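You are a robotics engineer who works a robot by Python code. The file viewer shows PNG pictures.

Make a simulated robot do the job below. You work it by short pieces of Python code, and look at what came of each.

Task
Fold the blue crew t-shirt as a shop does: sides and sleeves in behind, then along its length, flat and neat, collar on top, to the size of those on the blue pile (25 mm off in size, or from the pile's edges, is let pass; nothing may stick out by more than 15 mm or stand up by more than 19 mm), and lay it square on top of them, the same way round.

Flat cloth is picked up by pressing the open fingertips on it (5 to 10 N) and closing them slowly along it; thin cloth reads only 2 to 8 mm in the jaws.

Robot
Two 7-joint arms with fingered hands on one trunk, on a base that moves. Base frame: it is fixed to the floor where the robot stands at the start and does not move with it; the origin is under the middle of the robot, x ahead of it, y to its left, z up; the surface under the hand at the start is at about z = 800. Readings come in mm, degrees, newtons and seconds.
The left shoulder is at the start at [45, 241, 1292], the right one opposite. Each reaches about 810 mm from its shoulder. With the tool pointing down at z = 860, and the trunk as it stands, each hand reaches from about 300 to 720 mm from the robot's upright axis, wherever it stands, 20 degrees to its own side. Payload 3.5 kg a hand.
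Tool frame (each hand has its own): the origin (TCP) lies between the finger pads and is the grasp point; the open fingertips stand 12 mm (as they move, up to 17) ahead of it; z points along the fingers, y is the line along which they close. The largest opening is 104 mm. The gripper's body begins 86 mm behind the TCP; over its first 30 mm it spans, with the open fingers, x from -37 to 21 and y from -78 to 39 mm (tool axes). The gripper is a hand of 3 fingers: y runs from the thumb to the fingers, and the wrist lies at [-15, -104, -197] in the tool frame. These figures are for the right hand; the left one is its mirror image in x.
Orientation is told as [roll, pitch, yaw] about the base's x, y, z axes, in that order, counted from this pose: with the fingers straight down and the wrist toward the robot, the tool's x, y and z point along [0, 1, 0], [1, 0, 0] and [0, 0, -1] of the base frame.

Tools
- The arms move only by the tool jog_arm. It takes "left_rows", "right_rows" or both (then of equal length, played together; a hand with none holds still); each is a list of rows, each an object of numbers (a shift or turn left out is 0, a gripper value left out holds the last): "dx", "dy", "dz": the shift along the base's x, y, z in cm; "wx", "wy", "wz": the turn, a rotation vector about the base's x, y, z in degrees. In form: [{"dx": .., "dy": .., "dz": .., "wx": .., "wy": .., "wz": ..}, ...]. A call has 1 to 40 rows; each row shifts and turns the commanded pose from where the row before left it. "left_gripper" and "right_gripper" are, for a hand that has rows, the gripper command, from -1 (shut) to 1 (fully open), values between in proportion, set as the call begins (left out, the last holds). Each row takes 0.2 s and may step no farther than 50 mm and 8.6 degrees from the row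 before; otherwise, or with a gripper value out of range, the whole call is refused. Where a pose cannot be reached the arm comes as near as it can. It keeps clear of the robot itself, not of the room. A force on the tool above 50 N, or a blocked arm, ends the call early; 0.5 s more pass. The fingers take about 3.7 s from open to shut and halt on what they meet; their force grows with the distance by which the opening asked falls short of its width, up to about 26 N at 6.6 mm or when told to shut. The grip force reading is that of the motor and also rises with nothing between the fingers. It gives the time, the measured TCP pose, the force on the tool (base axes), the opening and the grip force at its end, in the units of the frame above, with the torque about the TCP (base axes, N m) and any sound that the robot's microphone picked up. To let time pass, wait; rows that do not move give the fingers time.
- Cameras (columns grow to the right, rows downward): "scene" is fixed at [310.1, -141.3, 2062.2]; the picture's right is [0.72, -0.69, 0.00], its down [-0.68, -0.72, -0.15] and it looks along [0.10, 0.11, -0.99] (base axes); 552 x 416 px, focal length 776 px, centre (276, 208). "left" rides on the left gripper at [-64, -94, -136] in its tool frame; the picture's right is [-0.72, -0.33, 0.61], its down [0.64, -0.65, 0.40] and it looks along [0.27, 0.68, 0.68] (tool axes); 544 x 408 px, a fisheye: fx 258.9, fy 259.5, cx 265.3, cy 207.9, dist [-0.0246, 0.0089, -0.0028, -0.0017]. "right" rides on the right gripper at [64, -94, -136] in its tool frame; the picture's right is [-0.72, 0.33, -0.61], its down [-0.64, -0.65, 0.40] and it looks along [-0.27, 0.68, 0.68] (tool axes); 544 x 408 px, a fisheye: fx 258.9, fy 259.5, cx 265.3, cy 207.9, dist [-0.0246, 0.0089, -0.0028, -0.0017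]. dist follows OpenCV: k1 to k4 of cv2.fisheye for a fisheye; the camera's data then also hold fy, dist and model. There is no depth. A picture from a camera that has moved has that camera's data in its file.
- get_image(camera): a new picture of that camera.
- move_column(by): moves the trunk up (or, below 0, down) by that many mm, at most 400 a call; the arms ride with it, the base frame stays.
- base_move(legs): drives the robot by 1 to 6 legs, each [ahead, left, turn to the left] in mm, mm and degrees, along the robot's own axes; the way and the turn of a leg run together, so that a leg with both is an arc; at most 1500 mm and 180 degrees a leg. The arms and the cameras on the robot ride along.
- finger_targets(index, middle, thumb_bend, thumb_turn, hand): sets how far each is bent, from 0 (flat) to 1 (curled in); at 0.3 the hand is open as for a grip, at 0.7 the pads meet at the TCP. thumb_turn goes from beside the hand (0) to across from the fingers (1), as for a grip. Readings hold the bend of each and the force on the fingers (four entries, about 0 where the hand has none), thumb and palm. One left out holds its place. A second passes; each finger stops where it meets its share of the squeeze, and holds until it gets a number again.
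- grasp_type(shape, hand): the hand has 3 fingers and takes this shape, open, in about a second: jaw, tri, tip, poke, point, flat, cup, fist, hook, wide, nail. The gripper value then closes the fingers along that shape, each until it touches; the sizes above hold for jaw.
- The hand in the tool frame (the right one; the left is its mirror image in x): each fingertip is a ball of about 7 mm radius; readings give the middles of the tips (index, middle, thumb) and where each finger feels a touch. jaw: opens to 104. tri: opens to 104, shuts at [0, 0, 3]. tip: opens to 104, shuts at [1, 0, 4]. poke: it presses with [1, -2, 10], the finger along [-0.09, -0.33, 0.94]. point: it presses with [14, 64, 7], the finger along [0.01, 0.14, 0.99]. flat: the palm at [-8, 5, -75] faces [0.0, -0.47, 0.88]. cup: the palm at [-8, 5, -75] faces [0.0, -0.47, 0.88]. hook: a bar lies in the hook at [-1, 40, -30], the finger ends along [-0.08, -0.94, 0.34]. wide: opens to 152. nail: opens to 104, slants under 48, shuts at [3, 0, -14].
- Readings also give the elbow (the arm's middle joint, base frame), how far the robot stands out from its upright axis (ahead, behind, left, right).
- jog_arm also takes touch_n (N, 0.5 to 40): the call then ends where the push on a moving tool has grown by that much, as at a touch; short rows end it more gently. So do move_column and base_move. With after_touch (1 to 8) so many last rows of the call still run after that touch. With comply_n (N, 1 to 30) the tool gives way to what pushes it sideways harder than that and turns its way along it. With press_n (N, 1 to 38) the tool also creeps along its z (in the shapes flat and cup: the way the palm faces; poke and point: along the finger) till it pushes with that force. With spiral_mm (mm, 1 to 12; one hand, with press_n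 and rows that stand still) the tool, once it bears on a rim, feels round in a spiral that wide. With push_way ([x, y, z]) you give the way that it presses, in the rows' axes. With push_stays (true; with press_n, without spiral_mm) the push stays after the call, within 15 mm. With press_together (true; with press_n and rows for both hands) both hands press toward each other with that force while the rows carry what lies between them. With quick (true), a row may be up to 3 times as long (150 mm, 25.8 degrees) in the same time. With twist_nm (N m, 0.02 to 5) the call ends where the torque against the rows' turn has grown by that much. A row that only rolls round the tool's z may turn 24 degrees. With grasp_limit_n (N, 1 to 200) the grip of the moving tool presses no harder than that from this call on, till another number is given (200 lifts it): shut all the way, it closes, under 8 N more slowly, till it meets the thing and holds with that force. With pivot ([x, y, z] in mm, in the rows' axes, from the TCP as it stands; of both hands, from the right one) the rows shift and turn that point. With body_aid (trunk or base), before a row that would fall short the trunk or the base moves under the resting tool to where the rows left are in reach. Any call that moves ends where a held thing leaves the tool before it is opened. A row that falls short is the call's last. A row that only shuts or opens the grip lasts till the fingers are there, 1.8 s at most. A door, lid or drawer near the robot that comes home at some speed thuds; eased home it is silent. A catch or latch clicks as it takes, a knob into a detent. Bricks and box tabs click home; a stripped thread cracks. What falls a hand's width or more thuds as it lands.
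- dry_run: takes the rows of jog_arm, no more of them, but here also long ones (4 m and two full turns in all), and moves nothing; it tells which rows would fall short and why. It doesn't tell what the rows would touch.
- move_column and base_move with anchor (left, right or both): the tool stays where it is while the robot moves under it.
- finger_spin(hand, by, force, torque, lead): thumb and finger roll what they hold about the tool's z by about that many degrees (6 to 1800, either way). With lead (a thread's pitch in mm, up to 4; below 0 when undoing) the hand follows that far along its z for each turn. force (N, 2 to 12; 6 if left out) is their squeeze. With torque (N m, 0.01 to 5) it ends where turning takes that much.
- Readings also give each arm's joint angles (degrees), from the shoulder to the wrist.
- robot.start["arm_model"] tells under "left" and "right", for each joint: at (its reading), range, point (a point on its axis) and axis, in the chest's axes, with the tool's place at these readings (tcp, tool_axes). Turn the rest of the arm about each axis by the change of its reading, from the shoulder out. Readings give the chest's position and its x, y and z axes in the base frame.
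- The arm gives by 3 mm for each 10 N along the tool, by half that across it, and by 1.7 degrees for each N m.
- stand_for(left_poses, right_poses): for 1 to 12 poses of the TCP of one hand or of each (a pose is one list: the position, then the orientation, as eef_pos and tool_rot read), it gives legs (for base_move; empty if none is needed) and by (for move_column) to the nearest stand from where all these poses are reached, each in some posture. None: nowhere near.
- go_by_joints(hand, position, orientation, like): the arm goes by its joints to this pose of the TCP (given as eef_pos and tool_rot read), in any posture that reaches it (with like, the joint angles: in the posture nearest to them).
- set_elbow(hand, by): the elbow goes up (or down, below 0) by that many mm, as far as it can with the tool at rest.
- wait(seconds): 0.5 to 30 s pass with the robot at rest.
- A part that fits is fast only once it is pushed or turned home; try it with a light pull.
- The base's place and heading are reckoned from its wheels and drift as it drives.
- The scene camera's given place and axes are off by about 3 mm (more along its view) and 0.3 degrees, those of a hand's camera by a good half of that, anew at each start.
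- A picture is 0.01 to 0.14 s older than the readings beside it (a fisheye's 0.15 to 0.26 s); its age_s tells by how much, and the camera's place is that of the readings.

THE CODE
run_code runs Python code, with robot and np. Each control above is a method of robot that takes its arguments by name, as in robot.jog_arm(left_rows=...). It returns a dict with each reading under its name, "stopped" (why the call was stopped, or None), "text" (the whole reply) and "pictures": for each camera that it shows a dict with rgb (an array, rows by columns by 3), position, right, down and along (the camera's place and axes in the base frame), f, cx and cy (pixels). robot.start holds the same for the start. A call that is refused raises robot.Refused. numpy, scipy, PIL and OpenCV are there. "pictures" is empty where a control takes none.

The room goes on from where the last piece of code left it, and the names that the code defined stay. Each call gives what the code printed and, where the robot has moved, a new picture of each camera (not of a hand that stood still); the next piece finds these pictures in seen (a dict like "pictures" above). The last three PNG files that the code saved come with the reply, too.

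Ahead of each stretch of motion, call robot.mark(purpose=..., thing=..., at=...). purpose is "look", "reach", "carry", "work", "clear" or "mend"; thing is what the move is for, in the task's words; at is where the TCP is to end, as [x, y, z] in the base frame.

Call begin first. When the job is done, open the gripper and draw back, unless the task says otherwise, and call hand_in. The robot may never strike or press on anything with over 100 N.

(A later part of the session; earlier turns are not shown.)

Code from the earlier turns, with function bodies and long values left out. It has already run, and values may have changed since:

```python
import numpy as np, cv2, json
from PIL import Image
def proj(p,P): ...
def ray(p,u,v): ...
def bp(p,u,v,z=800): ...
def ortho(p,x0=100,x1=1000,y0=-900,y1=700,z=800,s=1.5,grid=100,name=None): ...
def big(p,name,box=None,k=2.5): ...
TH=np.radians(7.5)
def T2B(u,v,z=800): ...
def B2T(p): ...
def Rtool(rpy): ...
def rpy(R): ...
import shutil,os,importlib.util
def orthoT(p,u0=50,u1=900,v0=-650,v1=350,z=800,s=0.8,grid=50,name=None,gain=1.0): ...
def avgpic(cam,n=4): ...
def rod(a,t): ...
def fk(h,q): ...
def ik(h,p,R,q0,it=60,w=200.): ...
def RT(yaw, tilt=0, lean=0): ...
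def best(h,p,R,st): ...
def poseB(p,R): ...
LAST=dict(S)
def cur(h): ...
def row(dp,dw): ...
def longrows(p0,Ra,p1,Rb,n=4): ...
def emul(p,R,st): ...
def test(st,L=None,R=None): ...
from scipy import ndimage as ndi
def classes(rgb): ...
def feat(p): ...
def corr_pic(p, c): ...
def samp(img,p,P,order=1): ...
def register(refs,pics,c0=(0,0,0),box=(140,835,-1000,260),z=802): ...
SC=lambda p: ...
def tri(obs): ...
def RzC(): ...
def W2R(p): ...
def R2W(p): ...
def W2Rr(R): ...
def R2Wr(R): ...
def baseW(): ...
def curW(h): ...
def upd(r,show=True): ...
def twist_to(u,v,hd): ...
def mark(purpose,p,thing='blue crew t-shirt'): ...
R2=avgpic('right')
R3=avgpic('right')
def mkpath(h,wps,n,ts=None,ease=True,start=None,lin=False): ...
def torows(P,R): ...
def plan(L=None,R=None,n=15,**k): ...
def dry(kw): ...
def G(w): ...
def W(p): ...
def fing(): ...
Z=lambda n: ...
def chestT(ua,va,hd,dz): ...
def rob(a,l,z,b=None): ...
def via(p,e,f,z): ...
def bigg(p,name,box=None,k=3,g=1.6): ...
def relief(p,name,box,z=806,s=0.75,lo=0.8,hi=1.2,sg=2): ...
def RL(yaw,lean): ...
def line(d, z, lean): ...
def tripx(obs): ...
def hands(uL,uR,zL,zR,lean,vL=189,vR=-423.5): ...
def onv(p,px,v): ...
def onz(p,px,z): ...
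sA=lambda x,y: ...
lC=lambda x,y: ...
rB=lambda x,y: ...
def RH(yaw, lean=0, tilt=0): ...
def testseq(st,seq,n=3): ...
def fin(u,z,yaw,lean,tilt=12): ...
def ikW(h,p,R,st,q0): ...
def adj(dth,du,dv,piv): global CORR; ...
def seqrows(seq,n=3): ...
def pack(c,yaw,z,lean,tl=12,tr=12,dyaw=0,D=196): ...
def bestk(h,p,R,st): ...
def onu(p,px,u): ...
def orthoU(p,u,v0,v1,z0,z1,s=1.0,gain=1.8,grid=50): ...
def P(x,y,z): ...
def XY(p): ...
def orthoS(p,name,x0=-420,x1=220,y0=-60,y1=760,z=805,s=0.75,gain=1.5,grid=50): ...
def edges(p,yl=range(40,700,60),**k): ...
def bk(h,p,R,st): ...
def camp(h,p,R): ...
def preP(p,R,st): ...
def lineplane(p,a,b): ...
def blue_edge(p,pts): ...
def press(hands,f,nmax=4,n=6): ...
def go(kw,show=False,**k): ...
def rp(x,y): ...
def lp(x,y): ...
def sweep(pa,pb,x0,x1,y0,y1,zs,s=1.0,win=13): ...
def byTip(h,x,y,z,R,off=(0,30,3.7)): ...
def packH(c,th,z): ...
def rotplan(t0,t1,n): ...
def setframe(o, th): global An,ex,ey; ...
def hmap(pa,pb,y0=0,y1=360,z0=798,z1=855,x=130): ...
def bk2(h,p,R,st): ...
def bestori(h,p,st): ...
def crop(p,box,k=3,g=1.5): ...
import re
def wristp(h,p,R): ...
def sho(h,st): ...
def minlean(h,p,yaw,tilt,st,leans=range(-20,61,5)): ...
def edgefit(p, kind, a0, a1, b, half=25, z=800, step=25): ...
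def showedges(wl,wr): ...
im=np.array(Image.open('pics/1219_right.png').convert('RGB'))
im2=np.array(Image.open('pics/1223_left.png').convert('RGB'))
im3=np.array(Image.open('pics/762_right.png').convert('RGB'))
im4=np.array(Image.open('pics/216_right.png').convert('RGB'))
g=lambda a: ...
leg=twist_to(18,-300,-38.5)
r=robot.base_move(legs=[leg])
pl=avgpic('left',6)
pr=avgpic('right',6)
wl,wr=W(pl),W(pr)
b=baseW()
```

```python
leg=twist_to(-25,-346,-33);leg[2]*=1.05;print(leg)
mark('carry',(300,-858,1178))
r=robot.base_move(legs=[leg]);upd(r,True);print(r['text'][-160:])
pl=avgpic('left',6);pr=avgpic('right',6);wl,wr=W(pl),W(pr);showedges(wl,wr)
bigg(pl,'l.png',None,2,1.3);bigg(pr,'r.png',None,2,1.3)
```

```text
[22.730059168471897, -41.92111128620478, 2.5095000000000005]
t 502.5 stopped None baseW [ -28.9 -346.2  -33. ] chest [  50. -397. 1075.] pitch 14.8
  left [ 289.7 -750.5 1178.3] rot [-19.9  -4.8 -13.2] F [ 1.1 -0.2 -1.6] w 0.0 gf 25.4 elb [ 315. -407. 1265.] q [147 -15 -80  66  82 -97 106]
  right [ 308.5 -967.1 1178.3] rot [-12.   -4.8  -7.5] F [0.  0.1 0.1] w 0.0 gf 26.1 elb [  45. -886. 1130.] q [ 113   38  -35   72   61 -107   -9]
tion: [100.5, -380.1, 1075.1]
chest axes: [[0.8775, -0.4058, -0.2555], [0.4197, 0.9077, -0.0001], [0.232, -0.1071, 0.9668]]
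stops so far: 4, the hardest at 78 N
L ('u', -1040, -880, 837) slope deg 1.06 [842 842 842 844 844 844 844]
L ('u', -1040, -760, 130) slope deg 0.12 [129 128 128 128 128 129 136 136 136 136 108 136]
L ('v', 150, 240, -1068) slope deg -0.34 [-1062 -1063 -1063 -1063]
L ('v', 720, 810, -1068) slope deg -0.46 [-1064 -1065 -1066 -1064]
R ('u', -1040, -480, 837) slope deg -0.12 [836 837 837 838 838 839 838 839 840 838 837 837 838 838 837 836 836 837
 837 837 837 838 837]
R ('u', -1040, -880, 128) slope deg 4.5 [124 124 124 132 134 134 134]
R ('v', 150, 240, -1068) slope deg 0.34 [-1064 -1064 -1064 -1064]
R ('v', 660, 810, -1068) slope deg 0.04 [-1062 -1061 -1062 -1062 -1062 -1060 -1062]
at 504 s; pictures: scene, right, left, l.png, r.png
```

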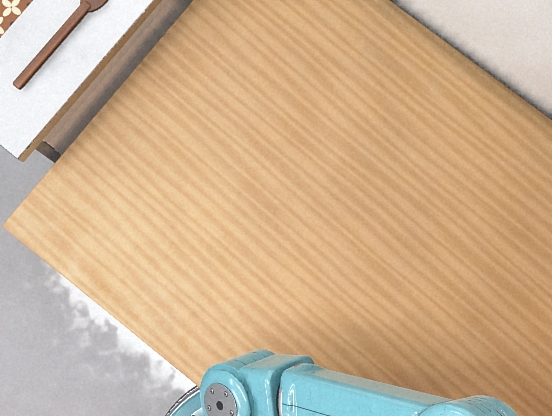

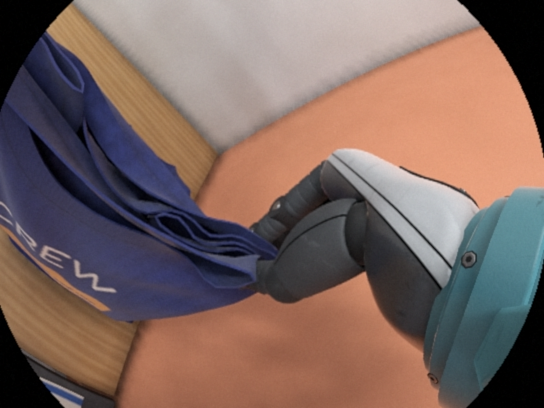

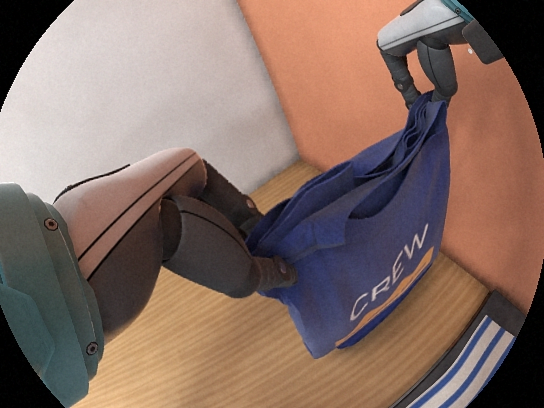

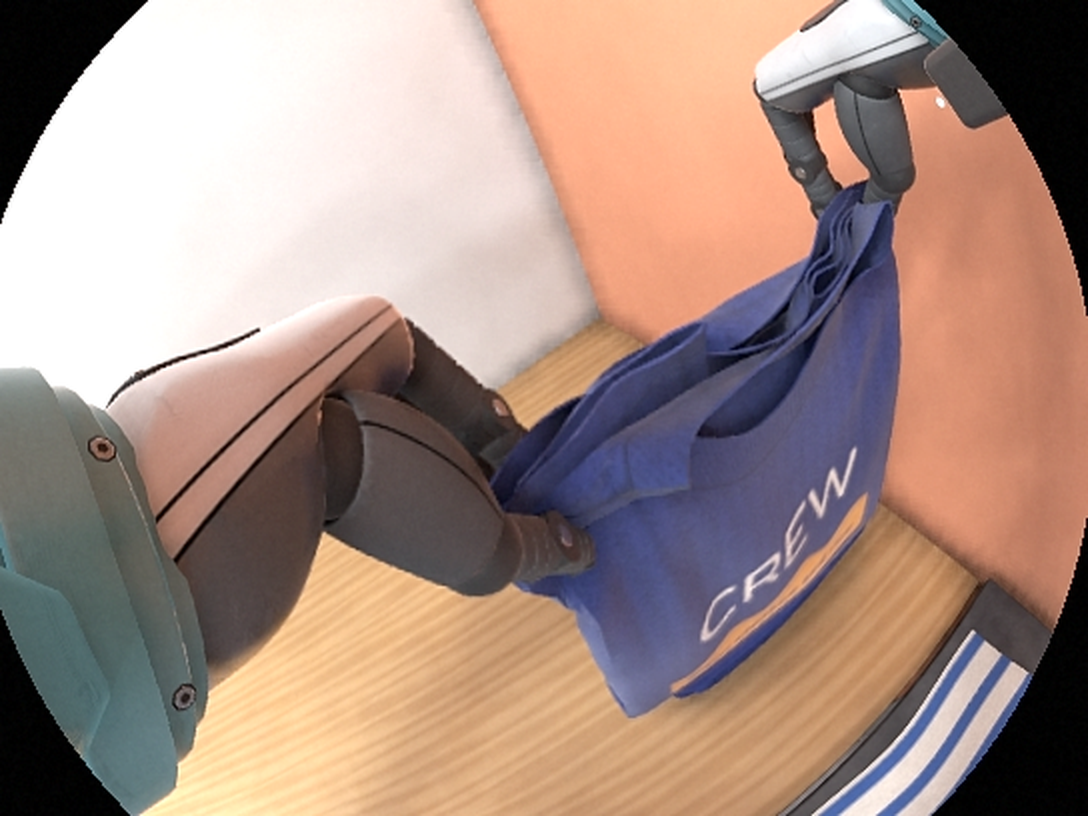

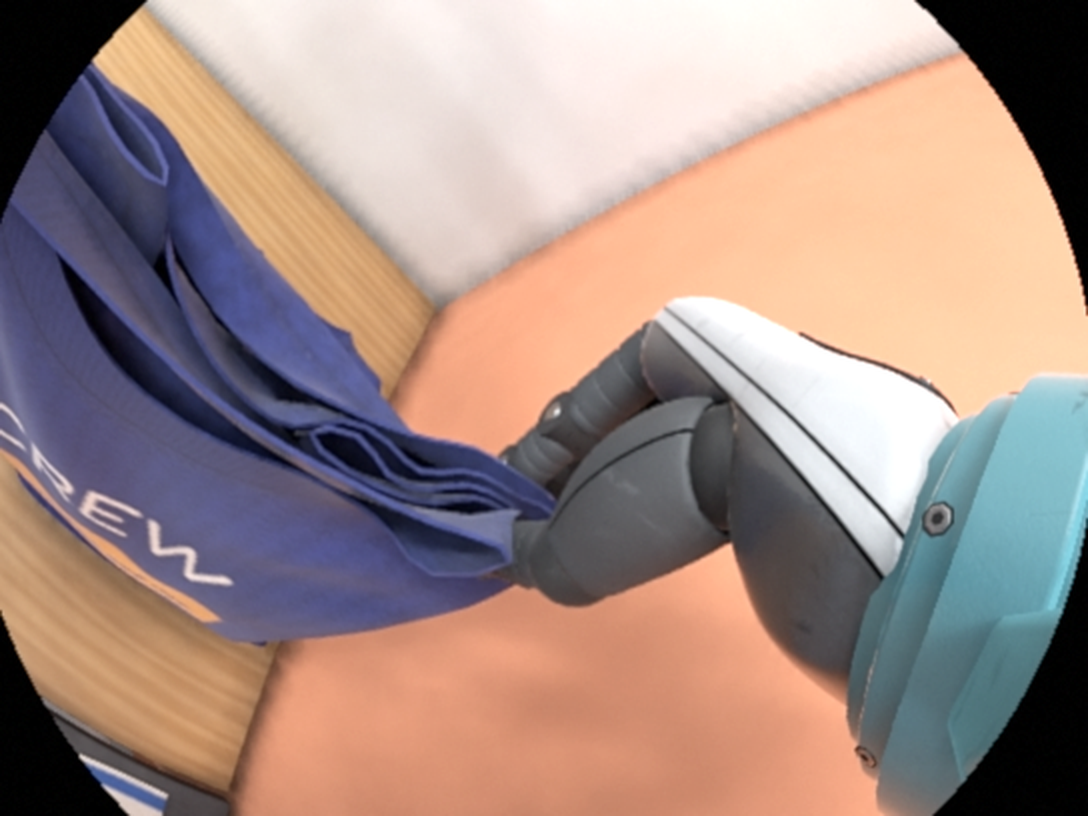

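```python
def sweepU(pa,pb,v0,v1,z0,z1,us,s=1.5,win=7):
    zs=np.arange(z1,z0,-s);vs=np.arange(v1,v0,-s);Zz,V=np.meshgrid(zs,vs,indexing='ij');C=[]
    for u in us:
        U=np.full_like(V,u);X=U*np.cos(TH)-V*np.sin(TH);Y=U*np.sin(TH)+V*np.cos(TH);im=[]
        for p in (pa,pb):
            uv=proj(p,np.stack([X,Y,Zz],-1)).astype(np.float32)
            g=cv2.remap(np.log(p['rgb'].astype(np.float32).mean(2)+5),uv[...,0]-0.5,uv[...,1]-0.5,cv2.INTER_LINEAR)
            im.append(ndi.gaussian_filter(g,1)-ndi.gaussian_filter(g,5))
        f=lambda a:ndi.gaussian_filter(a,win)
        C.append(f(im[0]*im[1])/np.sqrt(f(im[0]**2)*f(im[1]**2)+1e-12))
    C=np.array(C);return zs,vs,np.array(us)[C.argmax(0)],C.max(0)
zs,vs,Um,Cm=sweepU(wl,wr,-1010,-710,850,1180,np.arange(250,340,1.0))
print('   v',' '.join('%4d'%-vs[j] for j in range(5,len(vs),13)))
for i in range(5,len(zs),13): print('%4d'%zs[i],' '.join('%4d'%Um[i,j] if Cm[i,j]>0.6 else '   .' for j in range(5,len(vs),13)))
a=orthoT(wl,200,400,-1080,-700,890,0.35,25,None,1.5);b=orthoT(wr,200,400,-1080,-700,890,0.35,25,None,1.5)
Image.fromarray(np.vstack([a,b])).save('a.png')
a=orthoT(wl,200,400,-1080,-700,845,0.35,25,None,1.5);b=orthoT(wr,200,400,-1080,-700,845,0.35,25,None,1.5)
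Image.fromarray(np.vstack([a,b])).save('b.png')
print(B2T(np.array(wl['position'])),B2T(np.array(wr['position'])))
```

```text
v  717  737  756  776  795  815  834  854  873  893  912  932  951  971  990
1172    .    .    .    .    .    .  275  267    .  330  311    .  293  295  289
1153    .    .    .    .    .  275  274  267    .    .    .    .    .    .  292
1133    .    .    .    .    .    .  274  272    .    .    .    .    .  288  290
1114    .    .    .    .  270    .    .    .    .    .    .    .    .  285  286
1094    .    .    .    .  269  303    .    .    .    .  304    .    .  283  283
1075    .    .    .    .    .    .    .    .    .    .  310  314  277  279  279
1055    .    .    .    .    .    .    .    .    .    .  293    .  330  277  278
1036    .    .  269  269    .    .    .    .    .    .    .    .  274  276  277
1016    .    .  291  269    .    .    .    .    .    .    .  261  276  276  277
 997    .    .  291    .    .    .    .    .    .    .    .    .  278  276  277
 977    .    .  290    .    .    .  259  258  257    .    .    .    .    .  278
 958    .    .    .    .    .    .  259  258    .    .    .    .  265    .  303
 938    .    .    .    .    .    .    .    .    .    .    .    .  267    .  306
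 919    .    .    .    .  326    .    .    .    .    .  269    .    .    .    .
 899    .    .  285    .  328    .    .    .    .    .    .    .  323  323    .
 880  332    .    .    .    .  271  269    .    .    .    .    .  280    .    .
 860  337    .    .    .    .  275  275    .  252    .    .    .    .  263  262
[ 183.89719232 -741.01128762 1318.4       ] [ 217.2824944  -864.21222757 1289.4       ]
at 504 s; pictures: a.png, b.png
```

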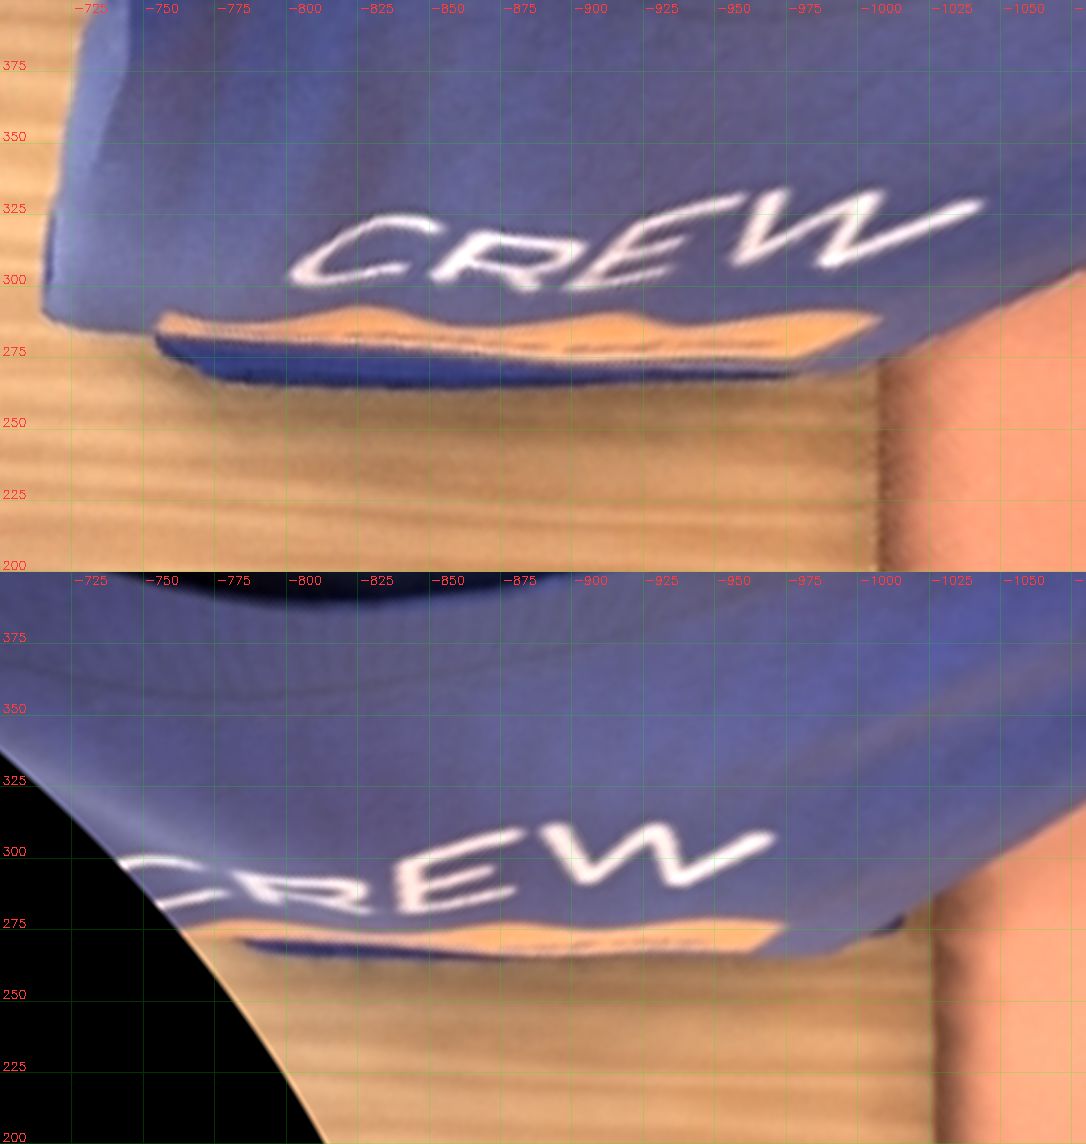

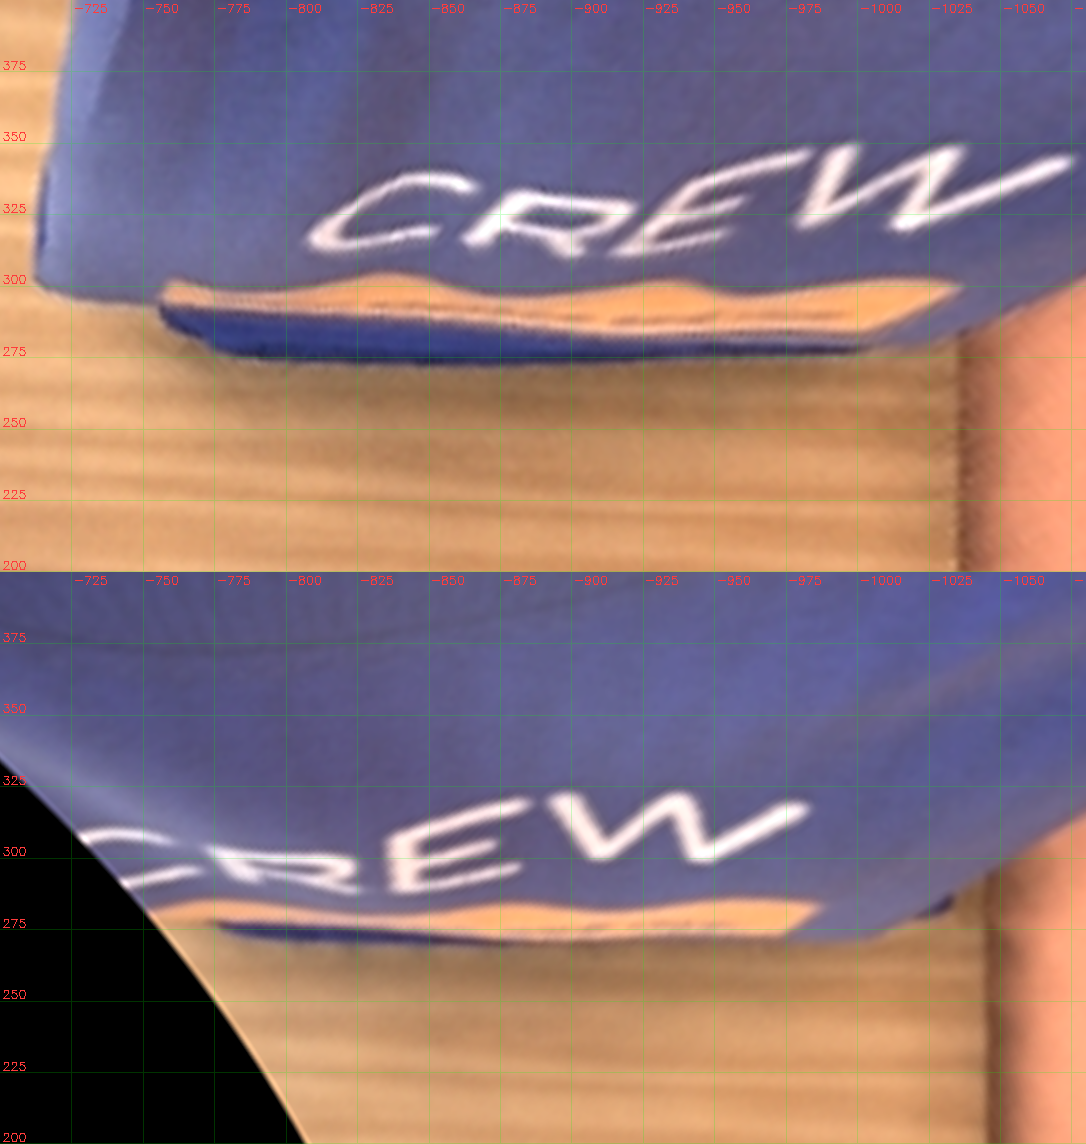

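```python
b=baseW();st=(b[0],b[1],b[2],-218)
print(chestT(*st)[0],R2W(LAST['chest position']))
for y in (-5,-10,-15,-20):
    print(y,{t:[ln for ln in (-15,-5,5,15) if bk2('left',(288,-795,1148),RH(y,ln,t),st)[1]<0.5] for t in (20,25,30)})
for y in (0,-5,-10):
    print('R',y,{t:[ln for ln in (-15,-5,5,15) if bk2('right',(312,-1012,1148),RH(y,ln,t),st)[1]<0.5] for t in (10,15)}, wristp('right',(312,-1012,1148),RH(y,0,12)).round())
```

```text
[  45.43312962 -394.45897088 1075.        ] [  50.05298085 -397.32194089 1075.1       ]
-5 {20: [], 25: [], 30: [-15, -5, 5, 15]}
-10 {20: [], 25: [-5, 5, 15], 30: [-15, -5, 5, 15]}
-15 {20: [], 25: [-15, -5, 5, 15], 30: [-15, -5, 5, 15]}
-20 {20: [5, 15], 25: [-15, -5, 5, 15], 30: [-15, -5, 5, 15]}
R 0 {10: [-5, 5, 15], 15: [-15, -5, 5, 15]} [ 208. -986. 1344.]
R -5 {10: [-5, 5, 15], 15: [-15, -5, 5, 15]} [ 211. -977. 1344.]
R -10 {10: [-5, 5, 15], 15: [-15, -5, 5, 15]} [ 214. -968. 1344.]
at 504 s; pictures: none, as the robot has not moved
```

```python
L=[((298,-794,1153),RH(-8,-3,27))];R=[((313,-1011,1153),RH(-5,-4,13))]
print(np.linalg.norm(camp('left',*L[0])-camp('right',*R[0])),wristp('right',*R[0]))
kw=plan(L=L,R=R,n=9)
if dry(kw):
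    mark('carry',(305,-902,1153))
    r=go(kw,True)
    pl=avgpic('left',6);pr=avgpic('right',6);wl,wr=W(pl),W(pr)
    a=orthoT(wl,200,400,-1080,-700,868,0.35,25,None,1.5);b=orthoT(wr,200,400,-1080,-700,868,0.35,25,None,1.5)
    Image.fromarray(np.vstack([a,b])).save('a.png');bigg(pl,'l.png',None,2,1.4);bigg(pr,'r.png',None,2,1.4)
    print(B2T(np.array(wl['position'])),B2T(np.array(wr['position'])))
```

```text
138.85959705860012 [ 225.80998187 -973.55860667 1355.10403955]
left_rows max step 7.1 1.6
right_rows max step 7.1 1.3
every row is in reach
t 506.5 stopped None baseW [ -28.9 -346.5  -33. ] chest [  50. -398. 1075.] pitch 14.8
  left [ 298.2 -794.3 1153. ] rot [-27.2   2.9  -7.9] F [ 1.7  0.3 -1.3] w 0.0 gf 25.9 elb [ 305. -423. 1252.] q [146 -18 -86  57  88 -88 112]
  right [  313.2 -1011.5  1152.8] rot [-13.1   3.8  -5.1] F [-0.3  0.3 -0.6] w 0.0 gf 26.1 elb [  62. -873. 1151.] q [ 118   33  -40   53   58 -105  -24]
[ 213.76097593 -778.10474295 1306.9       ] [ 235.39474795 -911.21484741 1276.5       ]
at 507 s; pictures: scene, right, left, a.png, l.png, r.png
```

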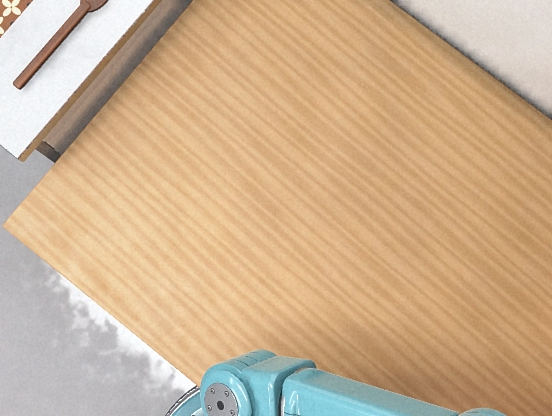

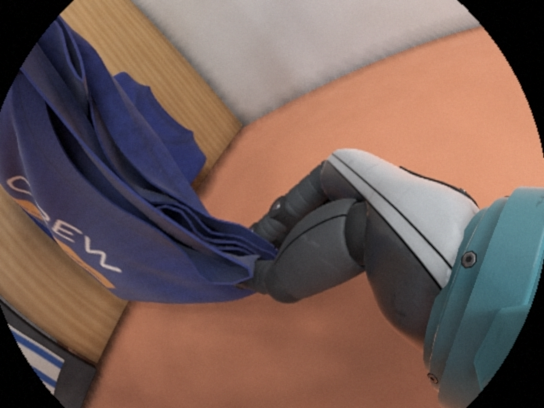

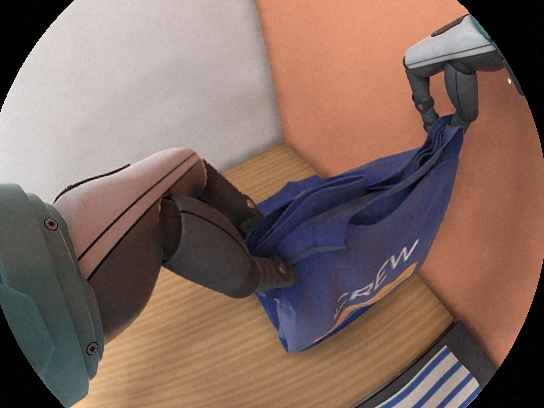

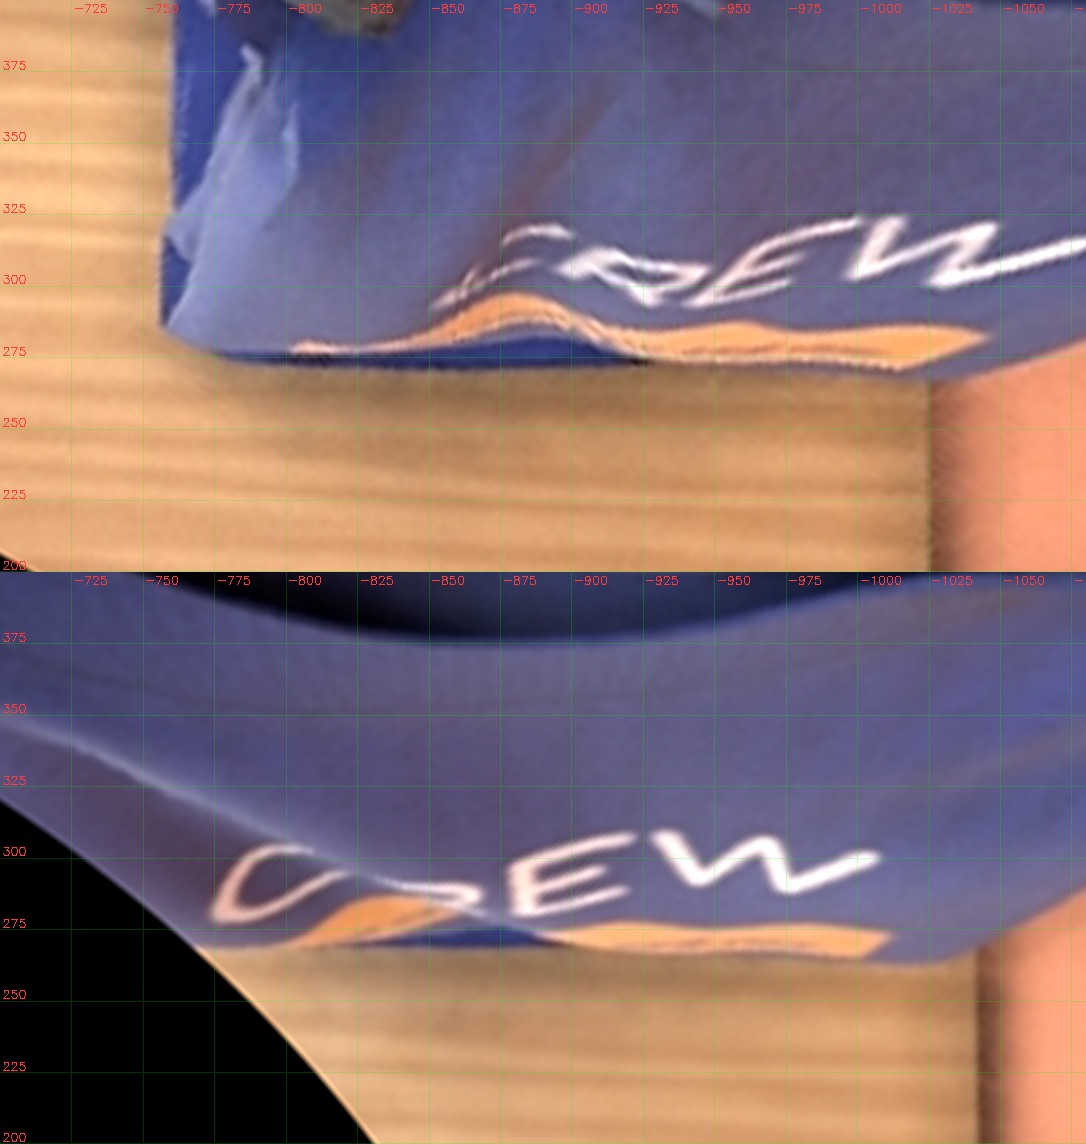

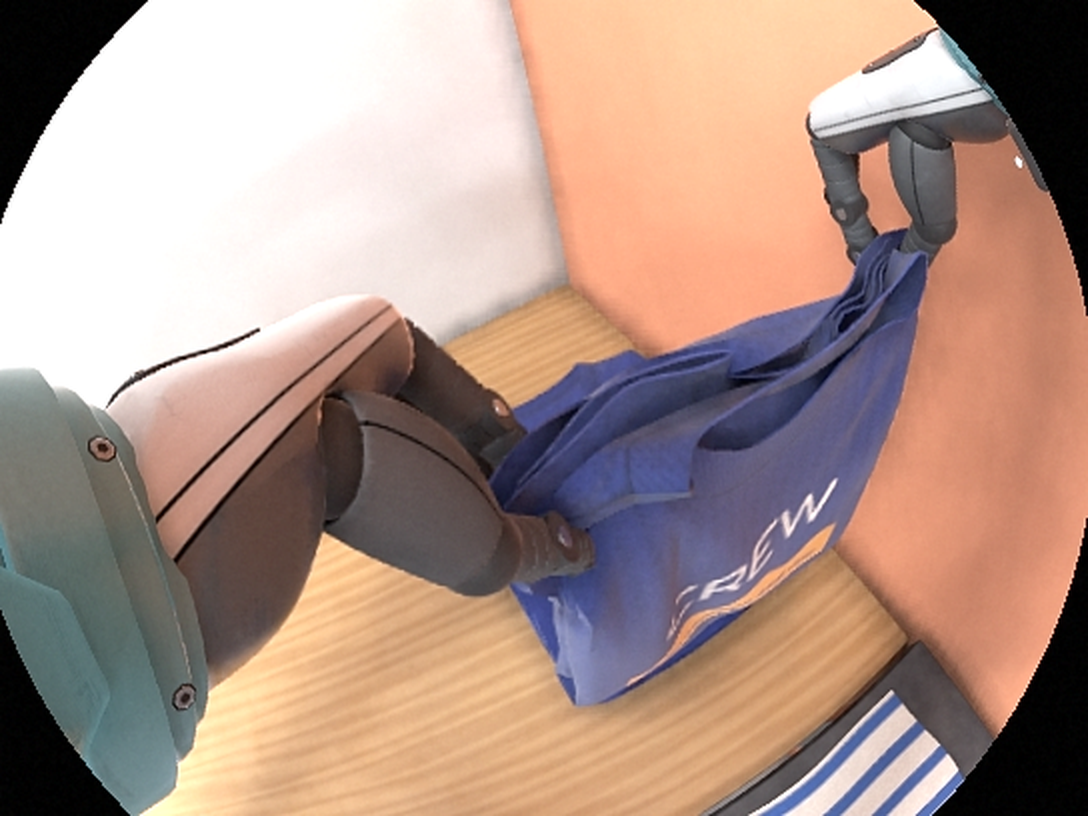

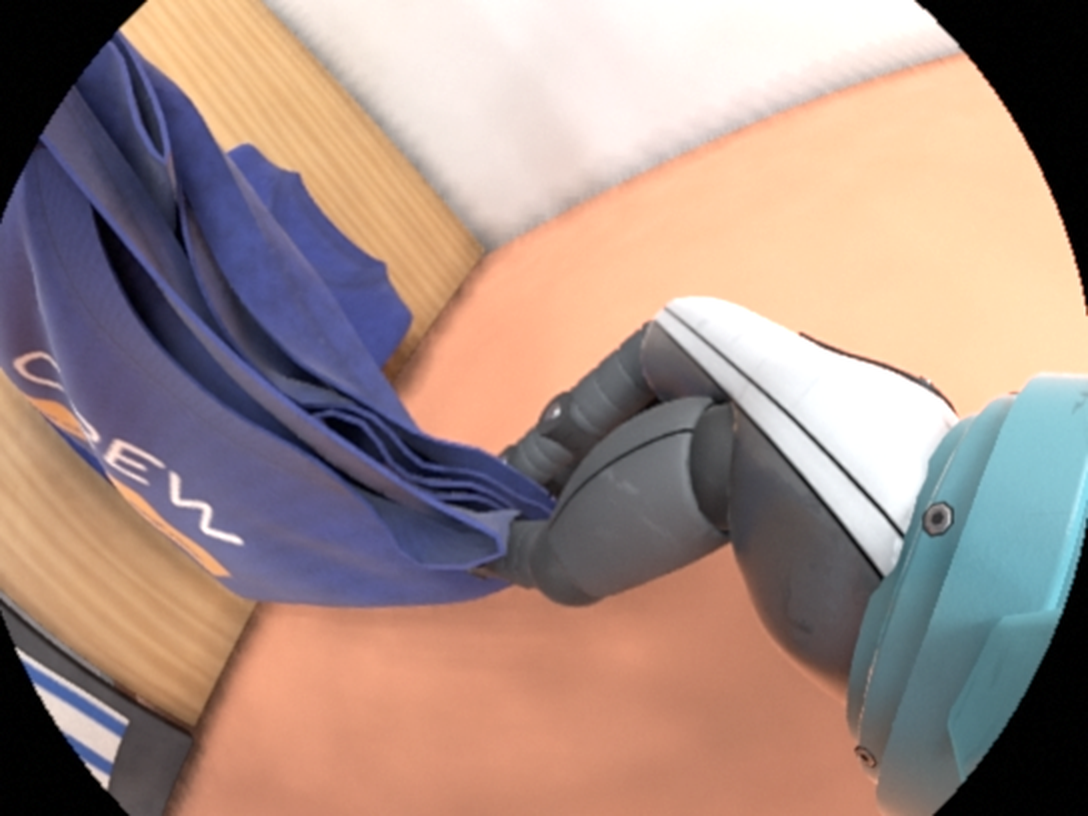

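```python
for p in ((345,-793,1105),(410,-790,1052),(480,-788,985),(550,-786,888)):
    print(p,{y:next(((t,[ln for ln in (-15,-5,5) if bk2('left',p,RH(y,ln,t),st)[1]<0.5]) for t in (9,12,15,18,21,24,27) if any(bk2('left',p,RH(y,ln,t),st)[1]<0.5 for ln in (-5,5))),None) for y in (-5,-12,-20)})
for p in ((410,-1008,1052),(480,-1006,985),(550,-1004,888)):
    print(p,{(y,t):minlean('right',p,y,t,st,range(-15,41,3)) for y in (-5,-15) for t in (8,14)})
```

```text
(345, -793, 1105) {-5: (21, [-15, -5, 5]), -12: (15, [5]), -20: (12, [5])}
(410, -790, 1052) {-5: (12, [5]), -12: (9, [5]), -20: (9, [-5, 5])}
(480, -788, 985) {-5: (9, [5]), -12: (9, [-5, 5]), -20: (9, [-5, 5])}
(550, -786, 888) {-5: (9, [5]), -12: (9, [5]), -20: (9, [5])}
(410, -1008, 1052) {(-5, 8): -6, (-5, 14): -9, (-15, 8): -6, (-15, 14): -9}
(480, -1006, 985) {(-5, 8): 6, (-5, 14): 0, (-15, 8): 3, (-15, 14): 0}
(550, -1004, 888) {(-5, 8): 24, (-5, 14): 18, (-15, 8): 18, (-15, 14): 15}
at 507 s; pictures: none, as the robot has not moved
```

```python
L=[((305,-794,1135),RH(-9,0,24)),((345,-793,1104),RH(-10,3,18)),((415,-790,1050),RH(-10,3,13))]
R=[((318,-1011,1135),RH(-5,-4,13)),((353,-1010,1104),RH(-5,-4,12)),((418,-1008,1050),RH(-7,-3,12))]
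kw=plan(L=L,R=R,n=14)
if dry(kw):
    mark('carry',(416,-899,1050))
    r=go(kw,True)
    pl=avgpic('left',6);pr=avgpic('right',6);wl,wr=W(pl),W(pr)
    a=orthoT(wl,220,420,-1080,-700,868,0.35,25,None,1.5);b=orthoT(wr,220,420,-1080,-700,868,0.35,25,None,1.5)
    Image.fromarray(np.vstack([a,b])).save('a.png');bigg(pl,'l.png',None,2,1.4);bigg(pr,'r.png',None,2,1.4)
    print(B2T(np.array(wl['position'])),B2T(np.array(wr['position'])))
```

```text
left_rows max step 13.6 2.3
right_rows max step 13.0 0.3
every row is in reach
t 510.0 stopped None baseW [ -28.9 -346.5  -33. ] chest [  50. -398. 1074.] pitch 14.9
  left [ 415.1 -790.2 1050.7] rot [-12.9  -3.1 -10. ] F [ 0.6  0.1 -0.4] w 0.0 gf 26.1 elb [ 351. -439. 1191.] q [131 -16 -94  54  76 -87  96]
  right [  417.9 -1007.7  1050. ] rot [-12.    3.1  -6.9] F [-0.4  0.4 -0.5] w 0.0 gf 26.3 elb [ 118. -847. 1113.] q [110  23 -42  41  52 -88 -22]
[ 309.88097313 -805.04516125 1191.        ] [ 341.57114728 -907.28264392 1174.5       ]
at 510 s; pictures: scene, right, left, a.png, l.png, r.png
```

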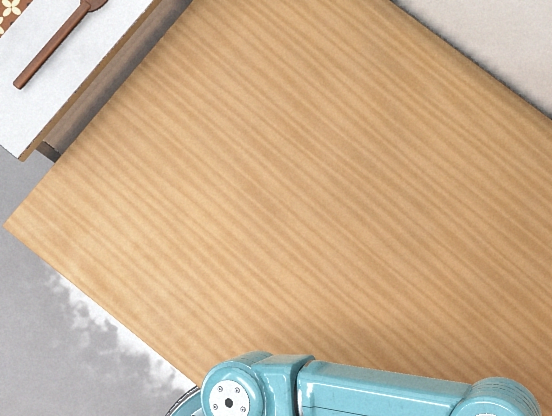

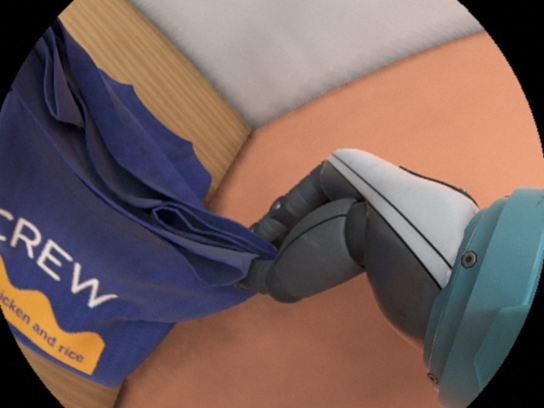

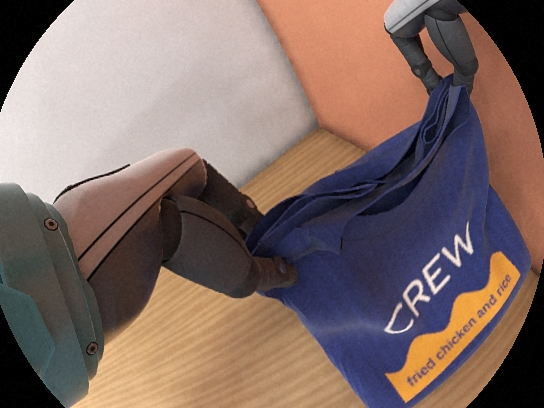

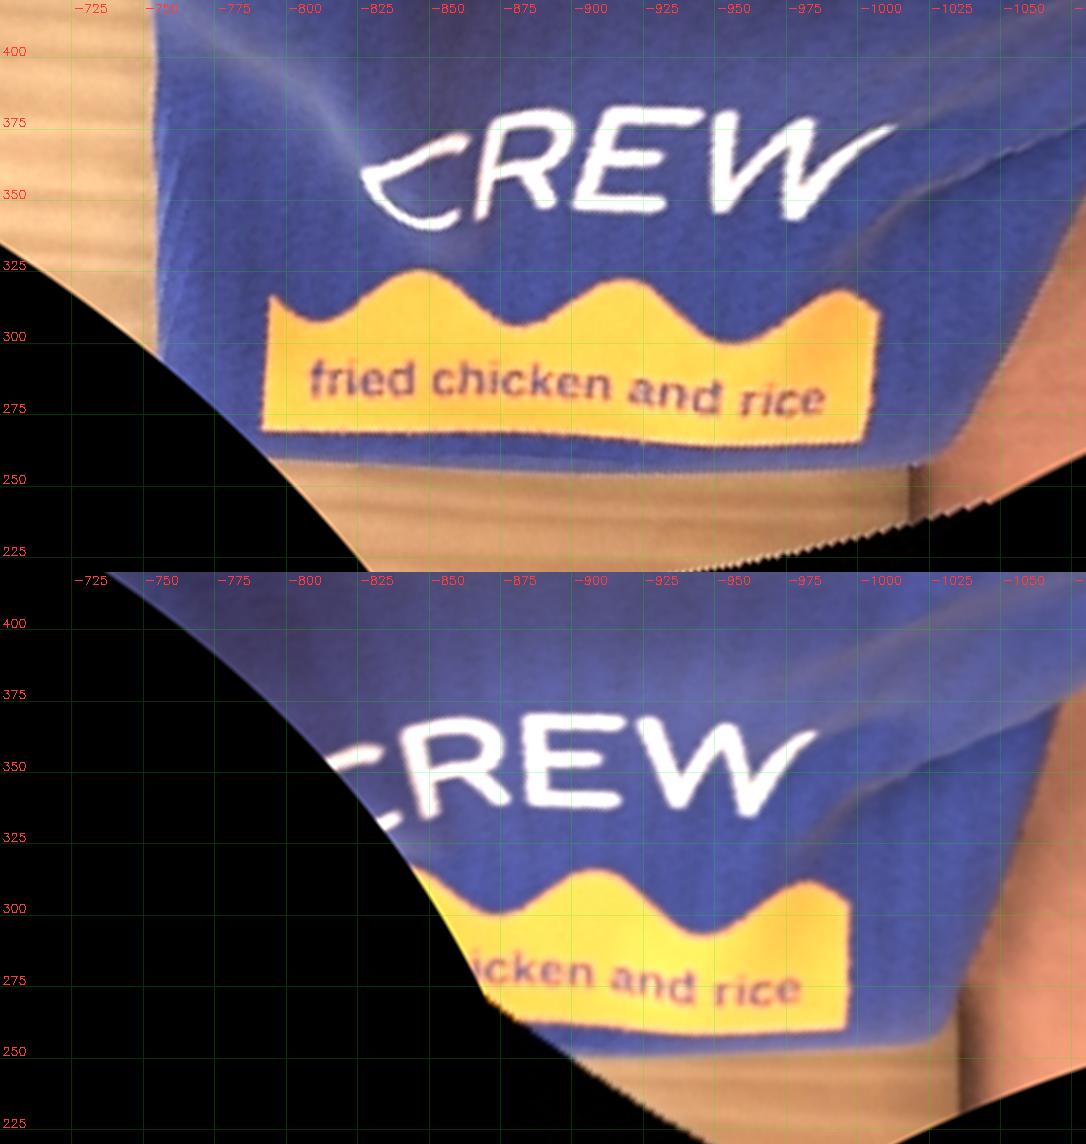

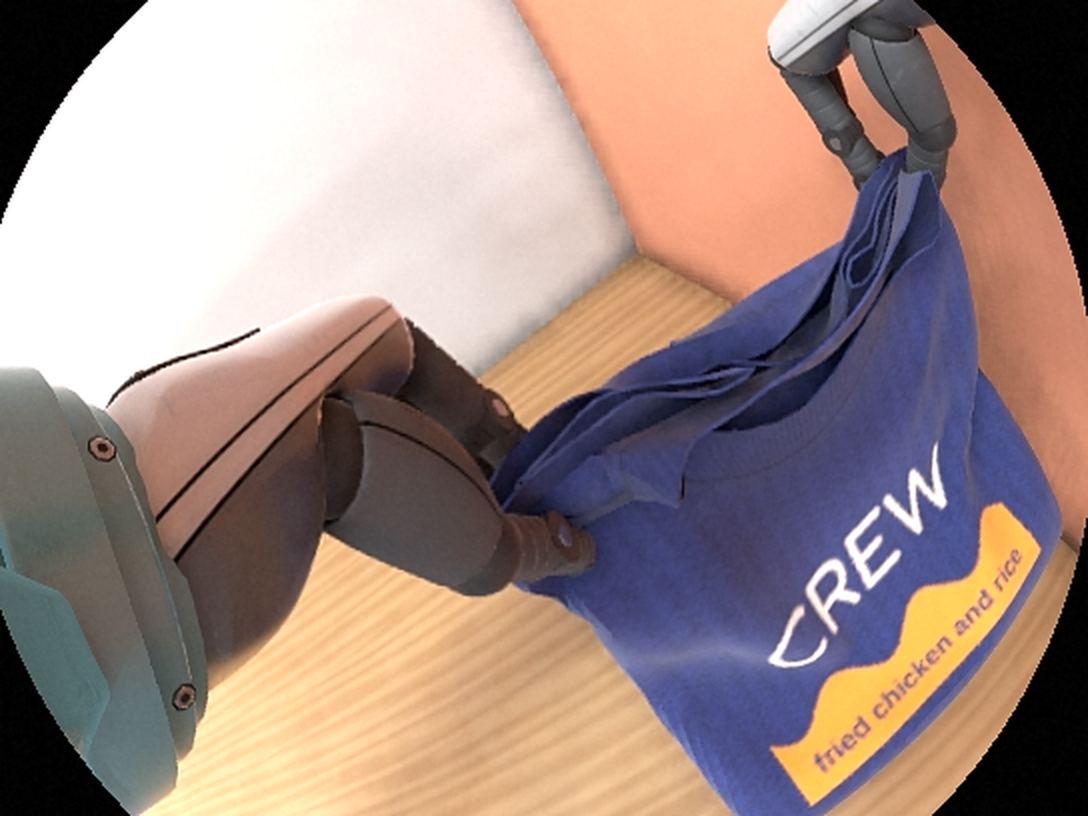

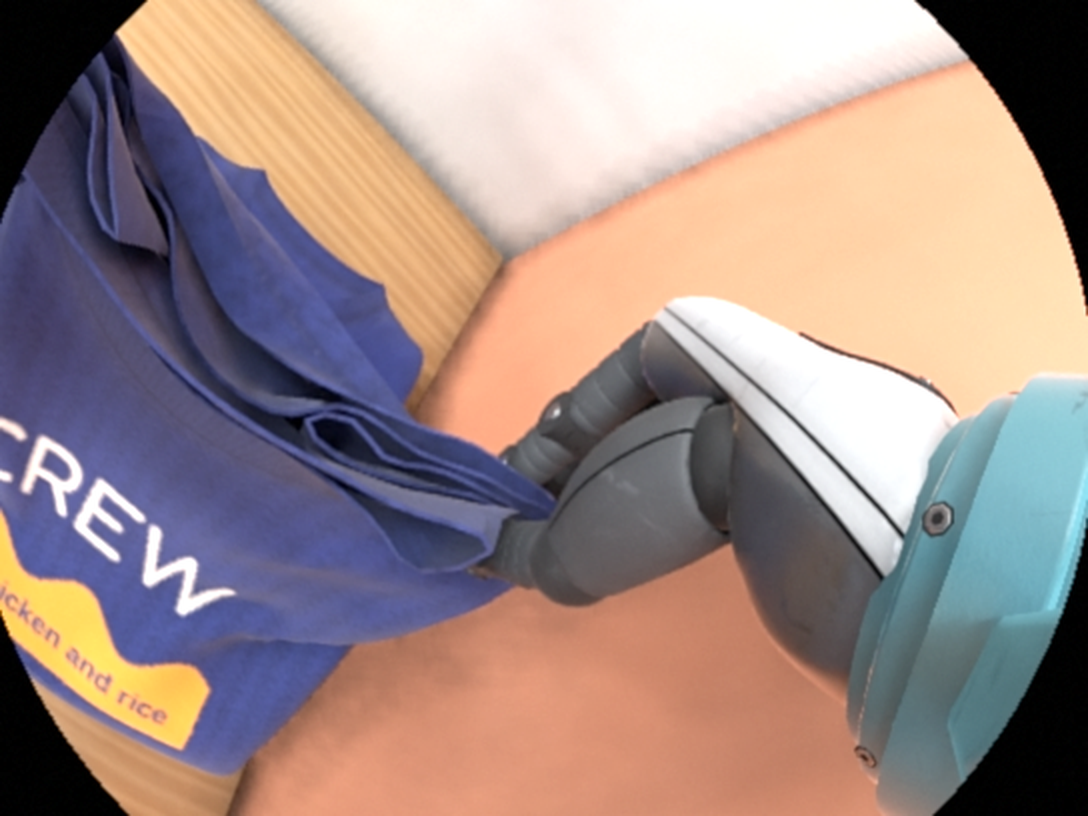

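```python
fs=sorted(os.listdir('pics'));items=[]
for f in fs:
    m=re.match(r'(\d+)_(left|right|scene)\.json',f)
    if m: items.append((int(m.group(1)),m.group(2)))
items.sort()
def loadp(n,c):
    j=json.load(open('pics/%03d_%s.json'%(n,c)));j['rgb']=np.array(Image.open('pics/%03d_%s.png'%(n,c)).convert('RGB'));return j
for n,c in items:
    if 1150<n<1300 and c!='scene':
        j=json.load(open('pics/%03d_%s.json'%(n,c)));print(n,c[0],np.round(j['position']).astype(int),end=' | ')
print([n for n,c in items if c=='scene' and 1130<n<1300])
```

```text
1155 l [473 -18 964] | 1155 r [516 -90 957] | 1163 r [ 450 -140 1003] | 1164 r [ 450 -140 1003] | 1165 r [ 450 -140 1003] | 1166 r [ 450 -140 1003] | 1167 r [ 450 -140 1003] | 1168 r [ 450 -140 1003] | 1169 r [ 450 -140 1003] | 1170 r [ 450 -140 1003] | 1171 l [ 402  -77 1009] | 1172 l [ 402  -77 1009] | 1173 l [ 402  -77 1009] | 1174 l [ 402  -77 1009] | 1175 l [ 402  -77 1009] | 1176 l [ 402  -77 1009] | 1177 l [ 402  -77 1009] | 1178 l [ 402  -77 1009] | 1179 l [ 402  -77 1009] | 1179 r [ 450 -140 1003] | 1183 l [402 -78 960] | 1183 r [ 451 -140  954] | 1191 r [ 136 -188  955] | 1192 r [ 136 -188  955] | 1193 r [ 136 -188  955] | 1194 r [ 136 -188  955] | 1195 l [ 107 -114  961] | 1196 l [ 107 -114  961] | 1197 l [ 107 -114  961] | 1198 l [ 107 -114  961] | 1199 l [ 107 -114  961] | 1199 r [ 136 -188  955] | 1208 r [  97 -184  955] | 1209 r [  97 -184  955] | 1210 r [  97 -184  955] | 1211 r [  97 -184  955] | 1212 l [  76 -109  960] | 1213 l [  76 -109  960] | 1214 l [  76 -109  960] | 1215 l [  76 -109  960] | 1216 l [  76 -109  960] | 1216 r [  97 -184  955] | 1219 r [ -64 -240  721] | 1220 r [ -64 -240  721] | 1221 r [ -64 -240  721] | 1222 r [ -64 -240  721] | 1223 l [ -76 -150  721] | 1224 l [ -76 -150  721] |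 1225 l [ -76 -150  721] | 1226 l [ -76 -150  721] | 1227 l [ -76 -150  721] | 1227 r [ -64 -240  721] | 1230 r [ -10 -228  718] | 1231 r [ -10 -228  718] | 1232 r [ -10 -228  718] | 1233 l [ -24 -140  715] | 1234 l [ -24 -140  715] | 1235 l [ -24 -140  715] | 1236 l [ -24 -140  715] | 1236 r [ -10 -228  718] | 1239 r [ -11 -228  722] | 1240 r [ -11 -228  722] | 1241 r [ -11 -228  722] | 1242 l [ -23 -139  723] | 1243 l [ -23 -139  723] | 1244 l [ -23 -139  723] | 1245 l [ -23 -139  723] | 1245 r [ -11 -228  722] | 1248 l [ -23 -139  723] | 1249 l [ -23 -139  723] | 1250 r [ -11 -228  722] | 1251 r [ -11 -228  722] | 1256 l [  88 -121 1288] | 1257 l [  88 -121 1288] | 1258 r [ 101 -210 1289] | 1259 r [ 101 -210 1289] | 1260 l [  88 -121 1288] | 1260 r [ 101 -210 1289] | 1261 l [  88 -121 1288] | 1262 l [  88 -121 1288] | 1263 l [  88 -121 1288] | 1264 l [  88 -121 1288] | 1265 r [ 101 -210 1289] | 1266 r [ 101 -210 1289] | 1267 r [ 101 -210 1289] | 1268 r [ 101 -210 1289] | 1271 l [  88 -121 1288] | 1271 r [ 101 -210 1289] | 1275 l [  58 -374 1319] | 1275 r [ 166 -443 1289] | 1276 l [  58 -374 1319] | 1277 l [  58 -374 1319] | 1278 l [  58 -374 1319] | 1279 l [  58 -374 1319] | 1280 r [ 166 -443 1290] | 1281 r [ 166 -443 1290] | 1282 r [ 166 -443 1290] | 1283 r [ 166 -443 1290] | 1285 l [ 264 -664 1318] | 1286 l [ 264 -664 1318] | 1287 l [ 264 -664 1318] | 1288 l [ 264 -664 1318] | 1289 r [ 310 -783 1289] | 1290 r [ 310 -783 1289] | 1291 r [ 310 -783 1289] | 1292 r [ 310 -783 1289] | 1293 l [ 264 -664 1318] | 1293 r [ 310 -783 1289] | 1294 l [ 264 -664 1318] | 1295 l [ 264 -664 1318] | 1296 l [ 264 -664 1318] | 1297 l [ 264 -664 1318] | 1298 l [ 264 -664 1318] | 1299 l [ 264 -664 1318] | [1136, 1143, 1146, 1147, 1148, 1149, 1152, 1153, 1154, 1155, 1159, 1160, 1161, 1162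, 1179, 1183, 1185, 1186, 1187, 1188, 1189, 1190, 1199, 1202, 1203, 1204, 1205, 1206, 1207, 1216, 1227, 1236, 1245, 1246, 1247, 1254, 1255, 1260, 1271, 1275, 1293]
at 510 s; pictures: none, as the robot has not moved
```

```python
def avgl(ns,c):
    ps_=[loadp(n,c) for n in ns];p=dict(ps_[-1]);p['rgb']=np.mean([q['rgb'] for q in ps_],0).round().astype(np.uint8);return p
Cold=np.array([16.08017941,-12.97627385,-1.69])
hl=corr_pic(avgl(range(1261,1265),'left'),Cold);hr=corr_pic(avgl(range(1265,1269),'right'),Cold)
a=orthoU(hl,202,-350,-30,860,1260,0.5,1.4,25);b=orthoU(hr,202,-350,-30,860,1260,0.5,1.4,25)
Image.fromarray(np.hstack([a,b])).save('a.png')
s1_=SC(avgl(range(1159,1163),'scene'));s2_=SC(avgl(range(1202,1208),'scene'));s3_=SC(avgl([1246,1247],'scene'))
Image.fromarray(np.hstack([orthoT(s,0,700,-380,40,818,0.8,50) for s in (s1_,s2_,s3_)])).save('b.png')
l_=corr_pic(avgl(range(1212,1216),'left'),Cold);r_=corr_pic(avgl(range(1208,1212),'right'),Cold)
Image.fromarray(np.hstack([orthoT(s,0,450,-380,0,805,0.6,50,None,1.5) for s in (l_,r_)])).save('c.png')
```

```text
at 510 s; pictures: a.png, b.png, c.png
```

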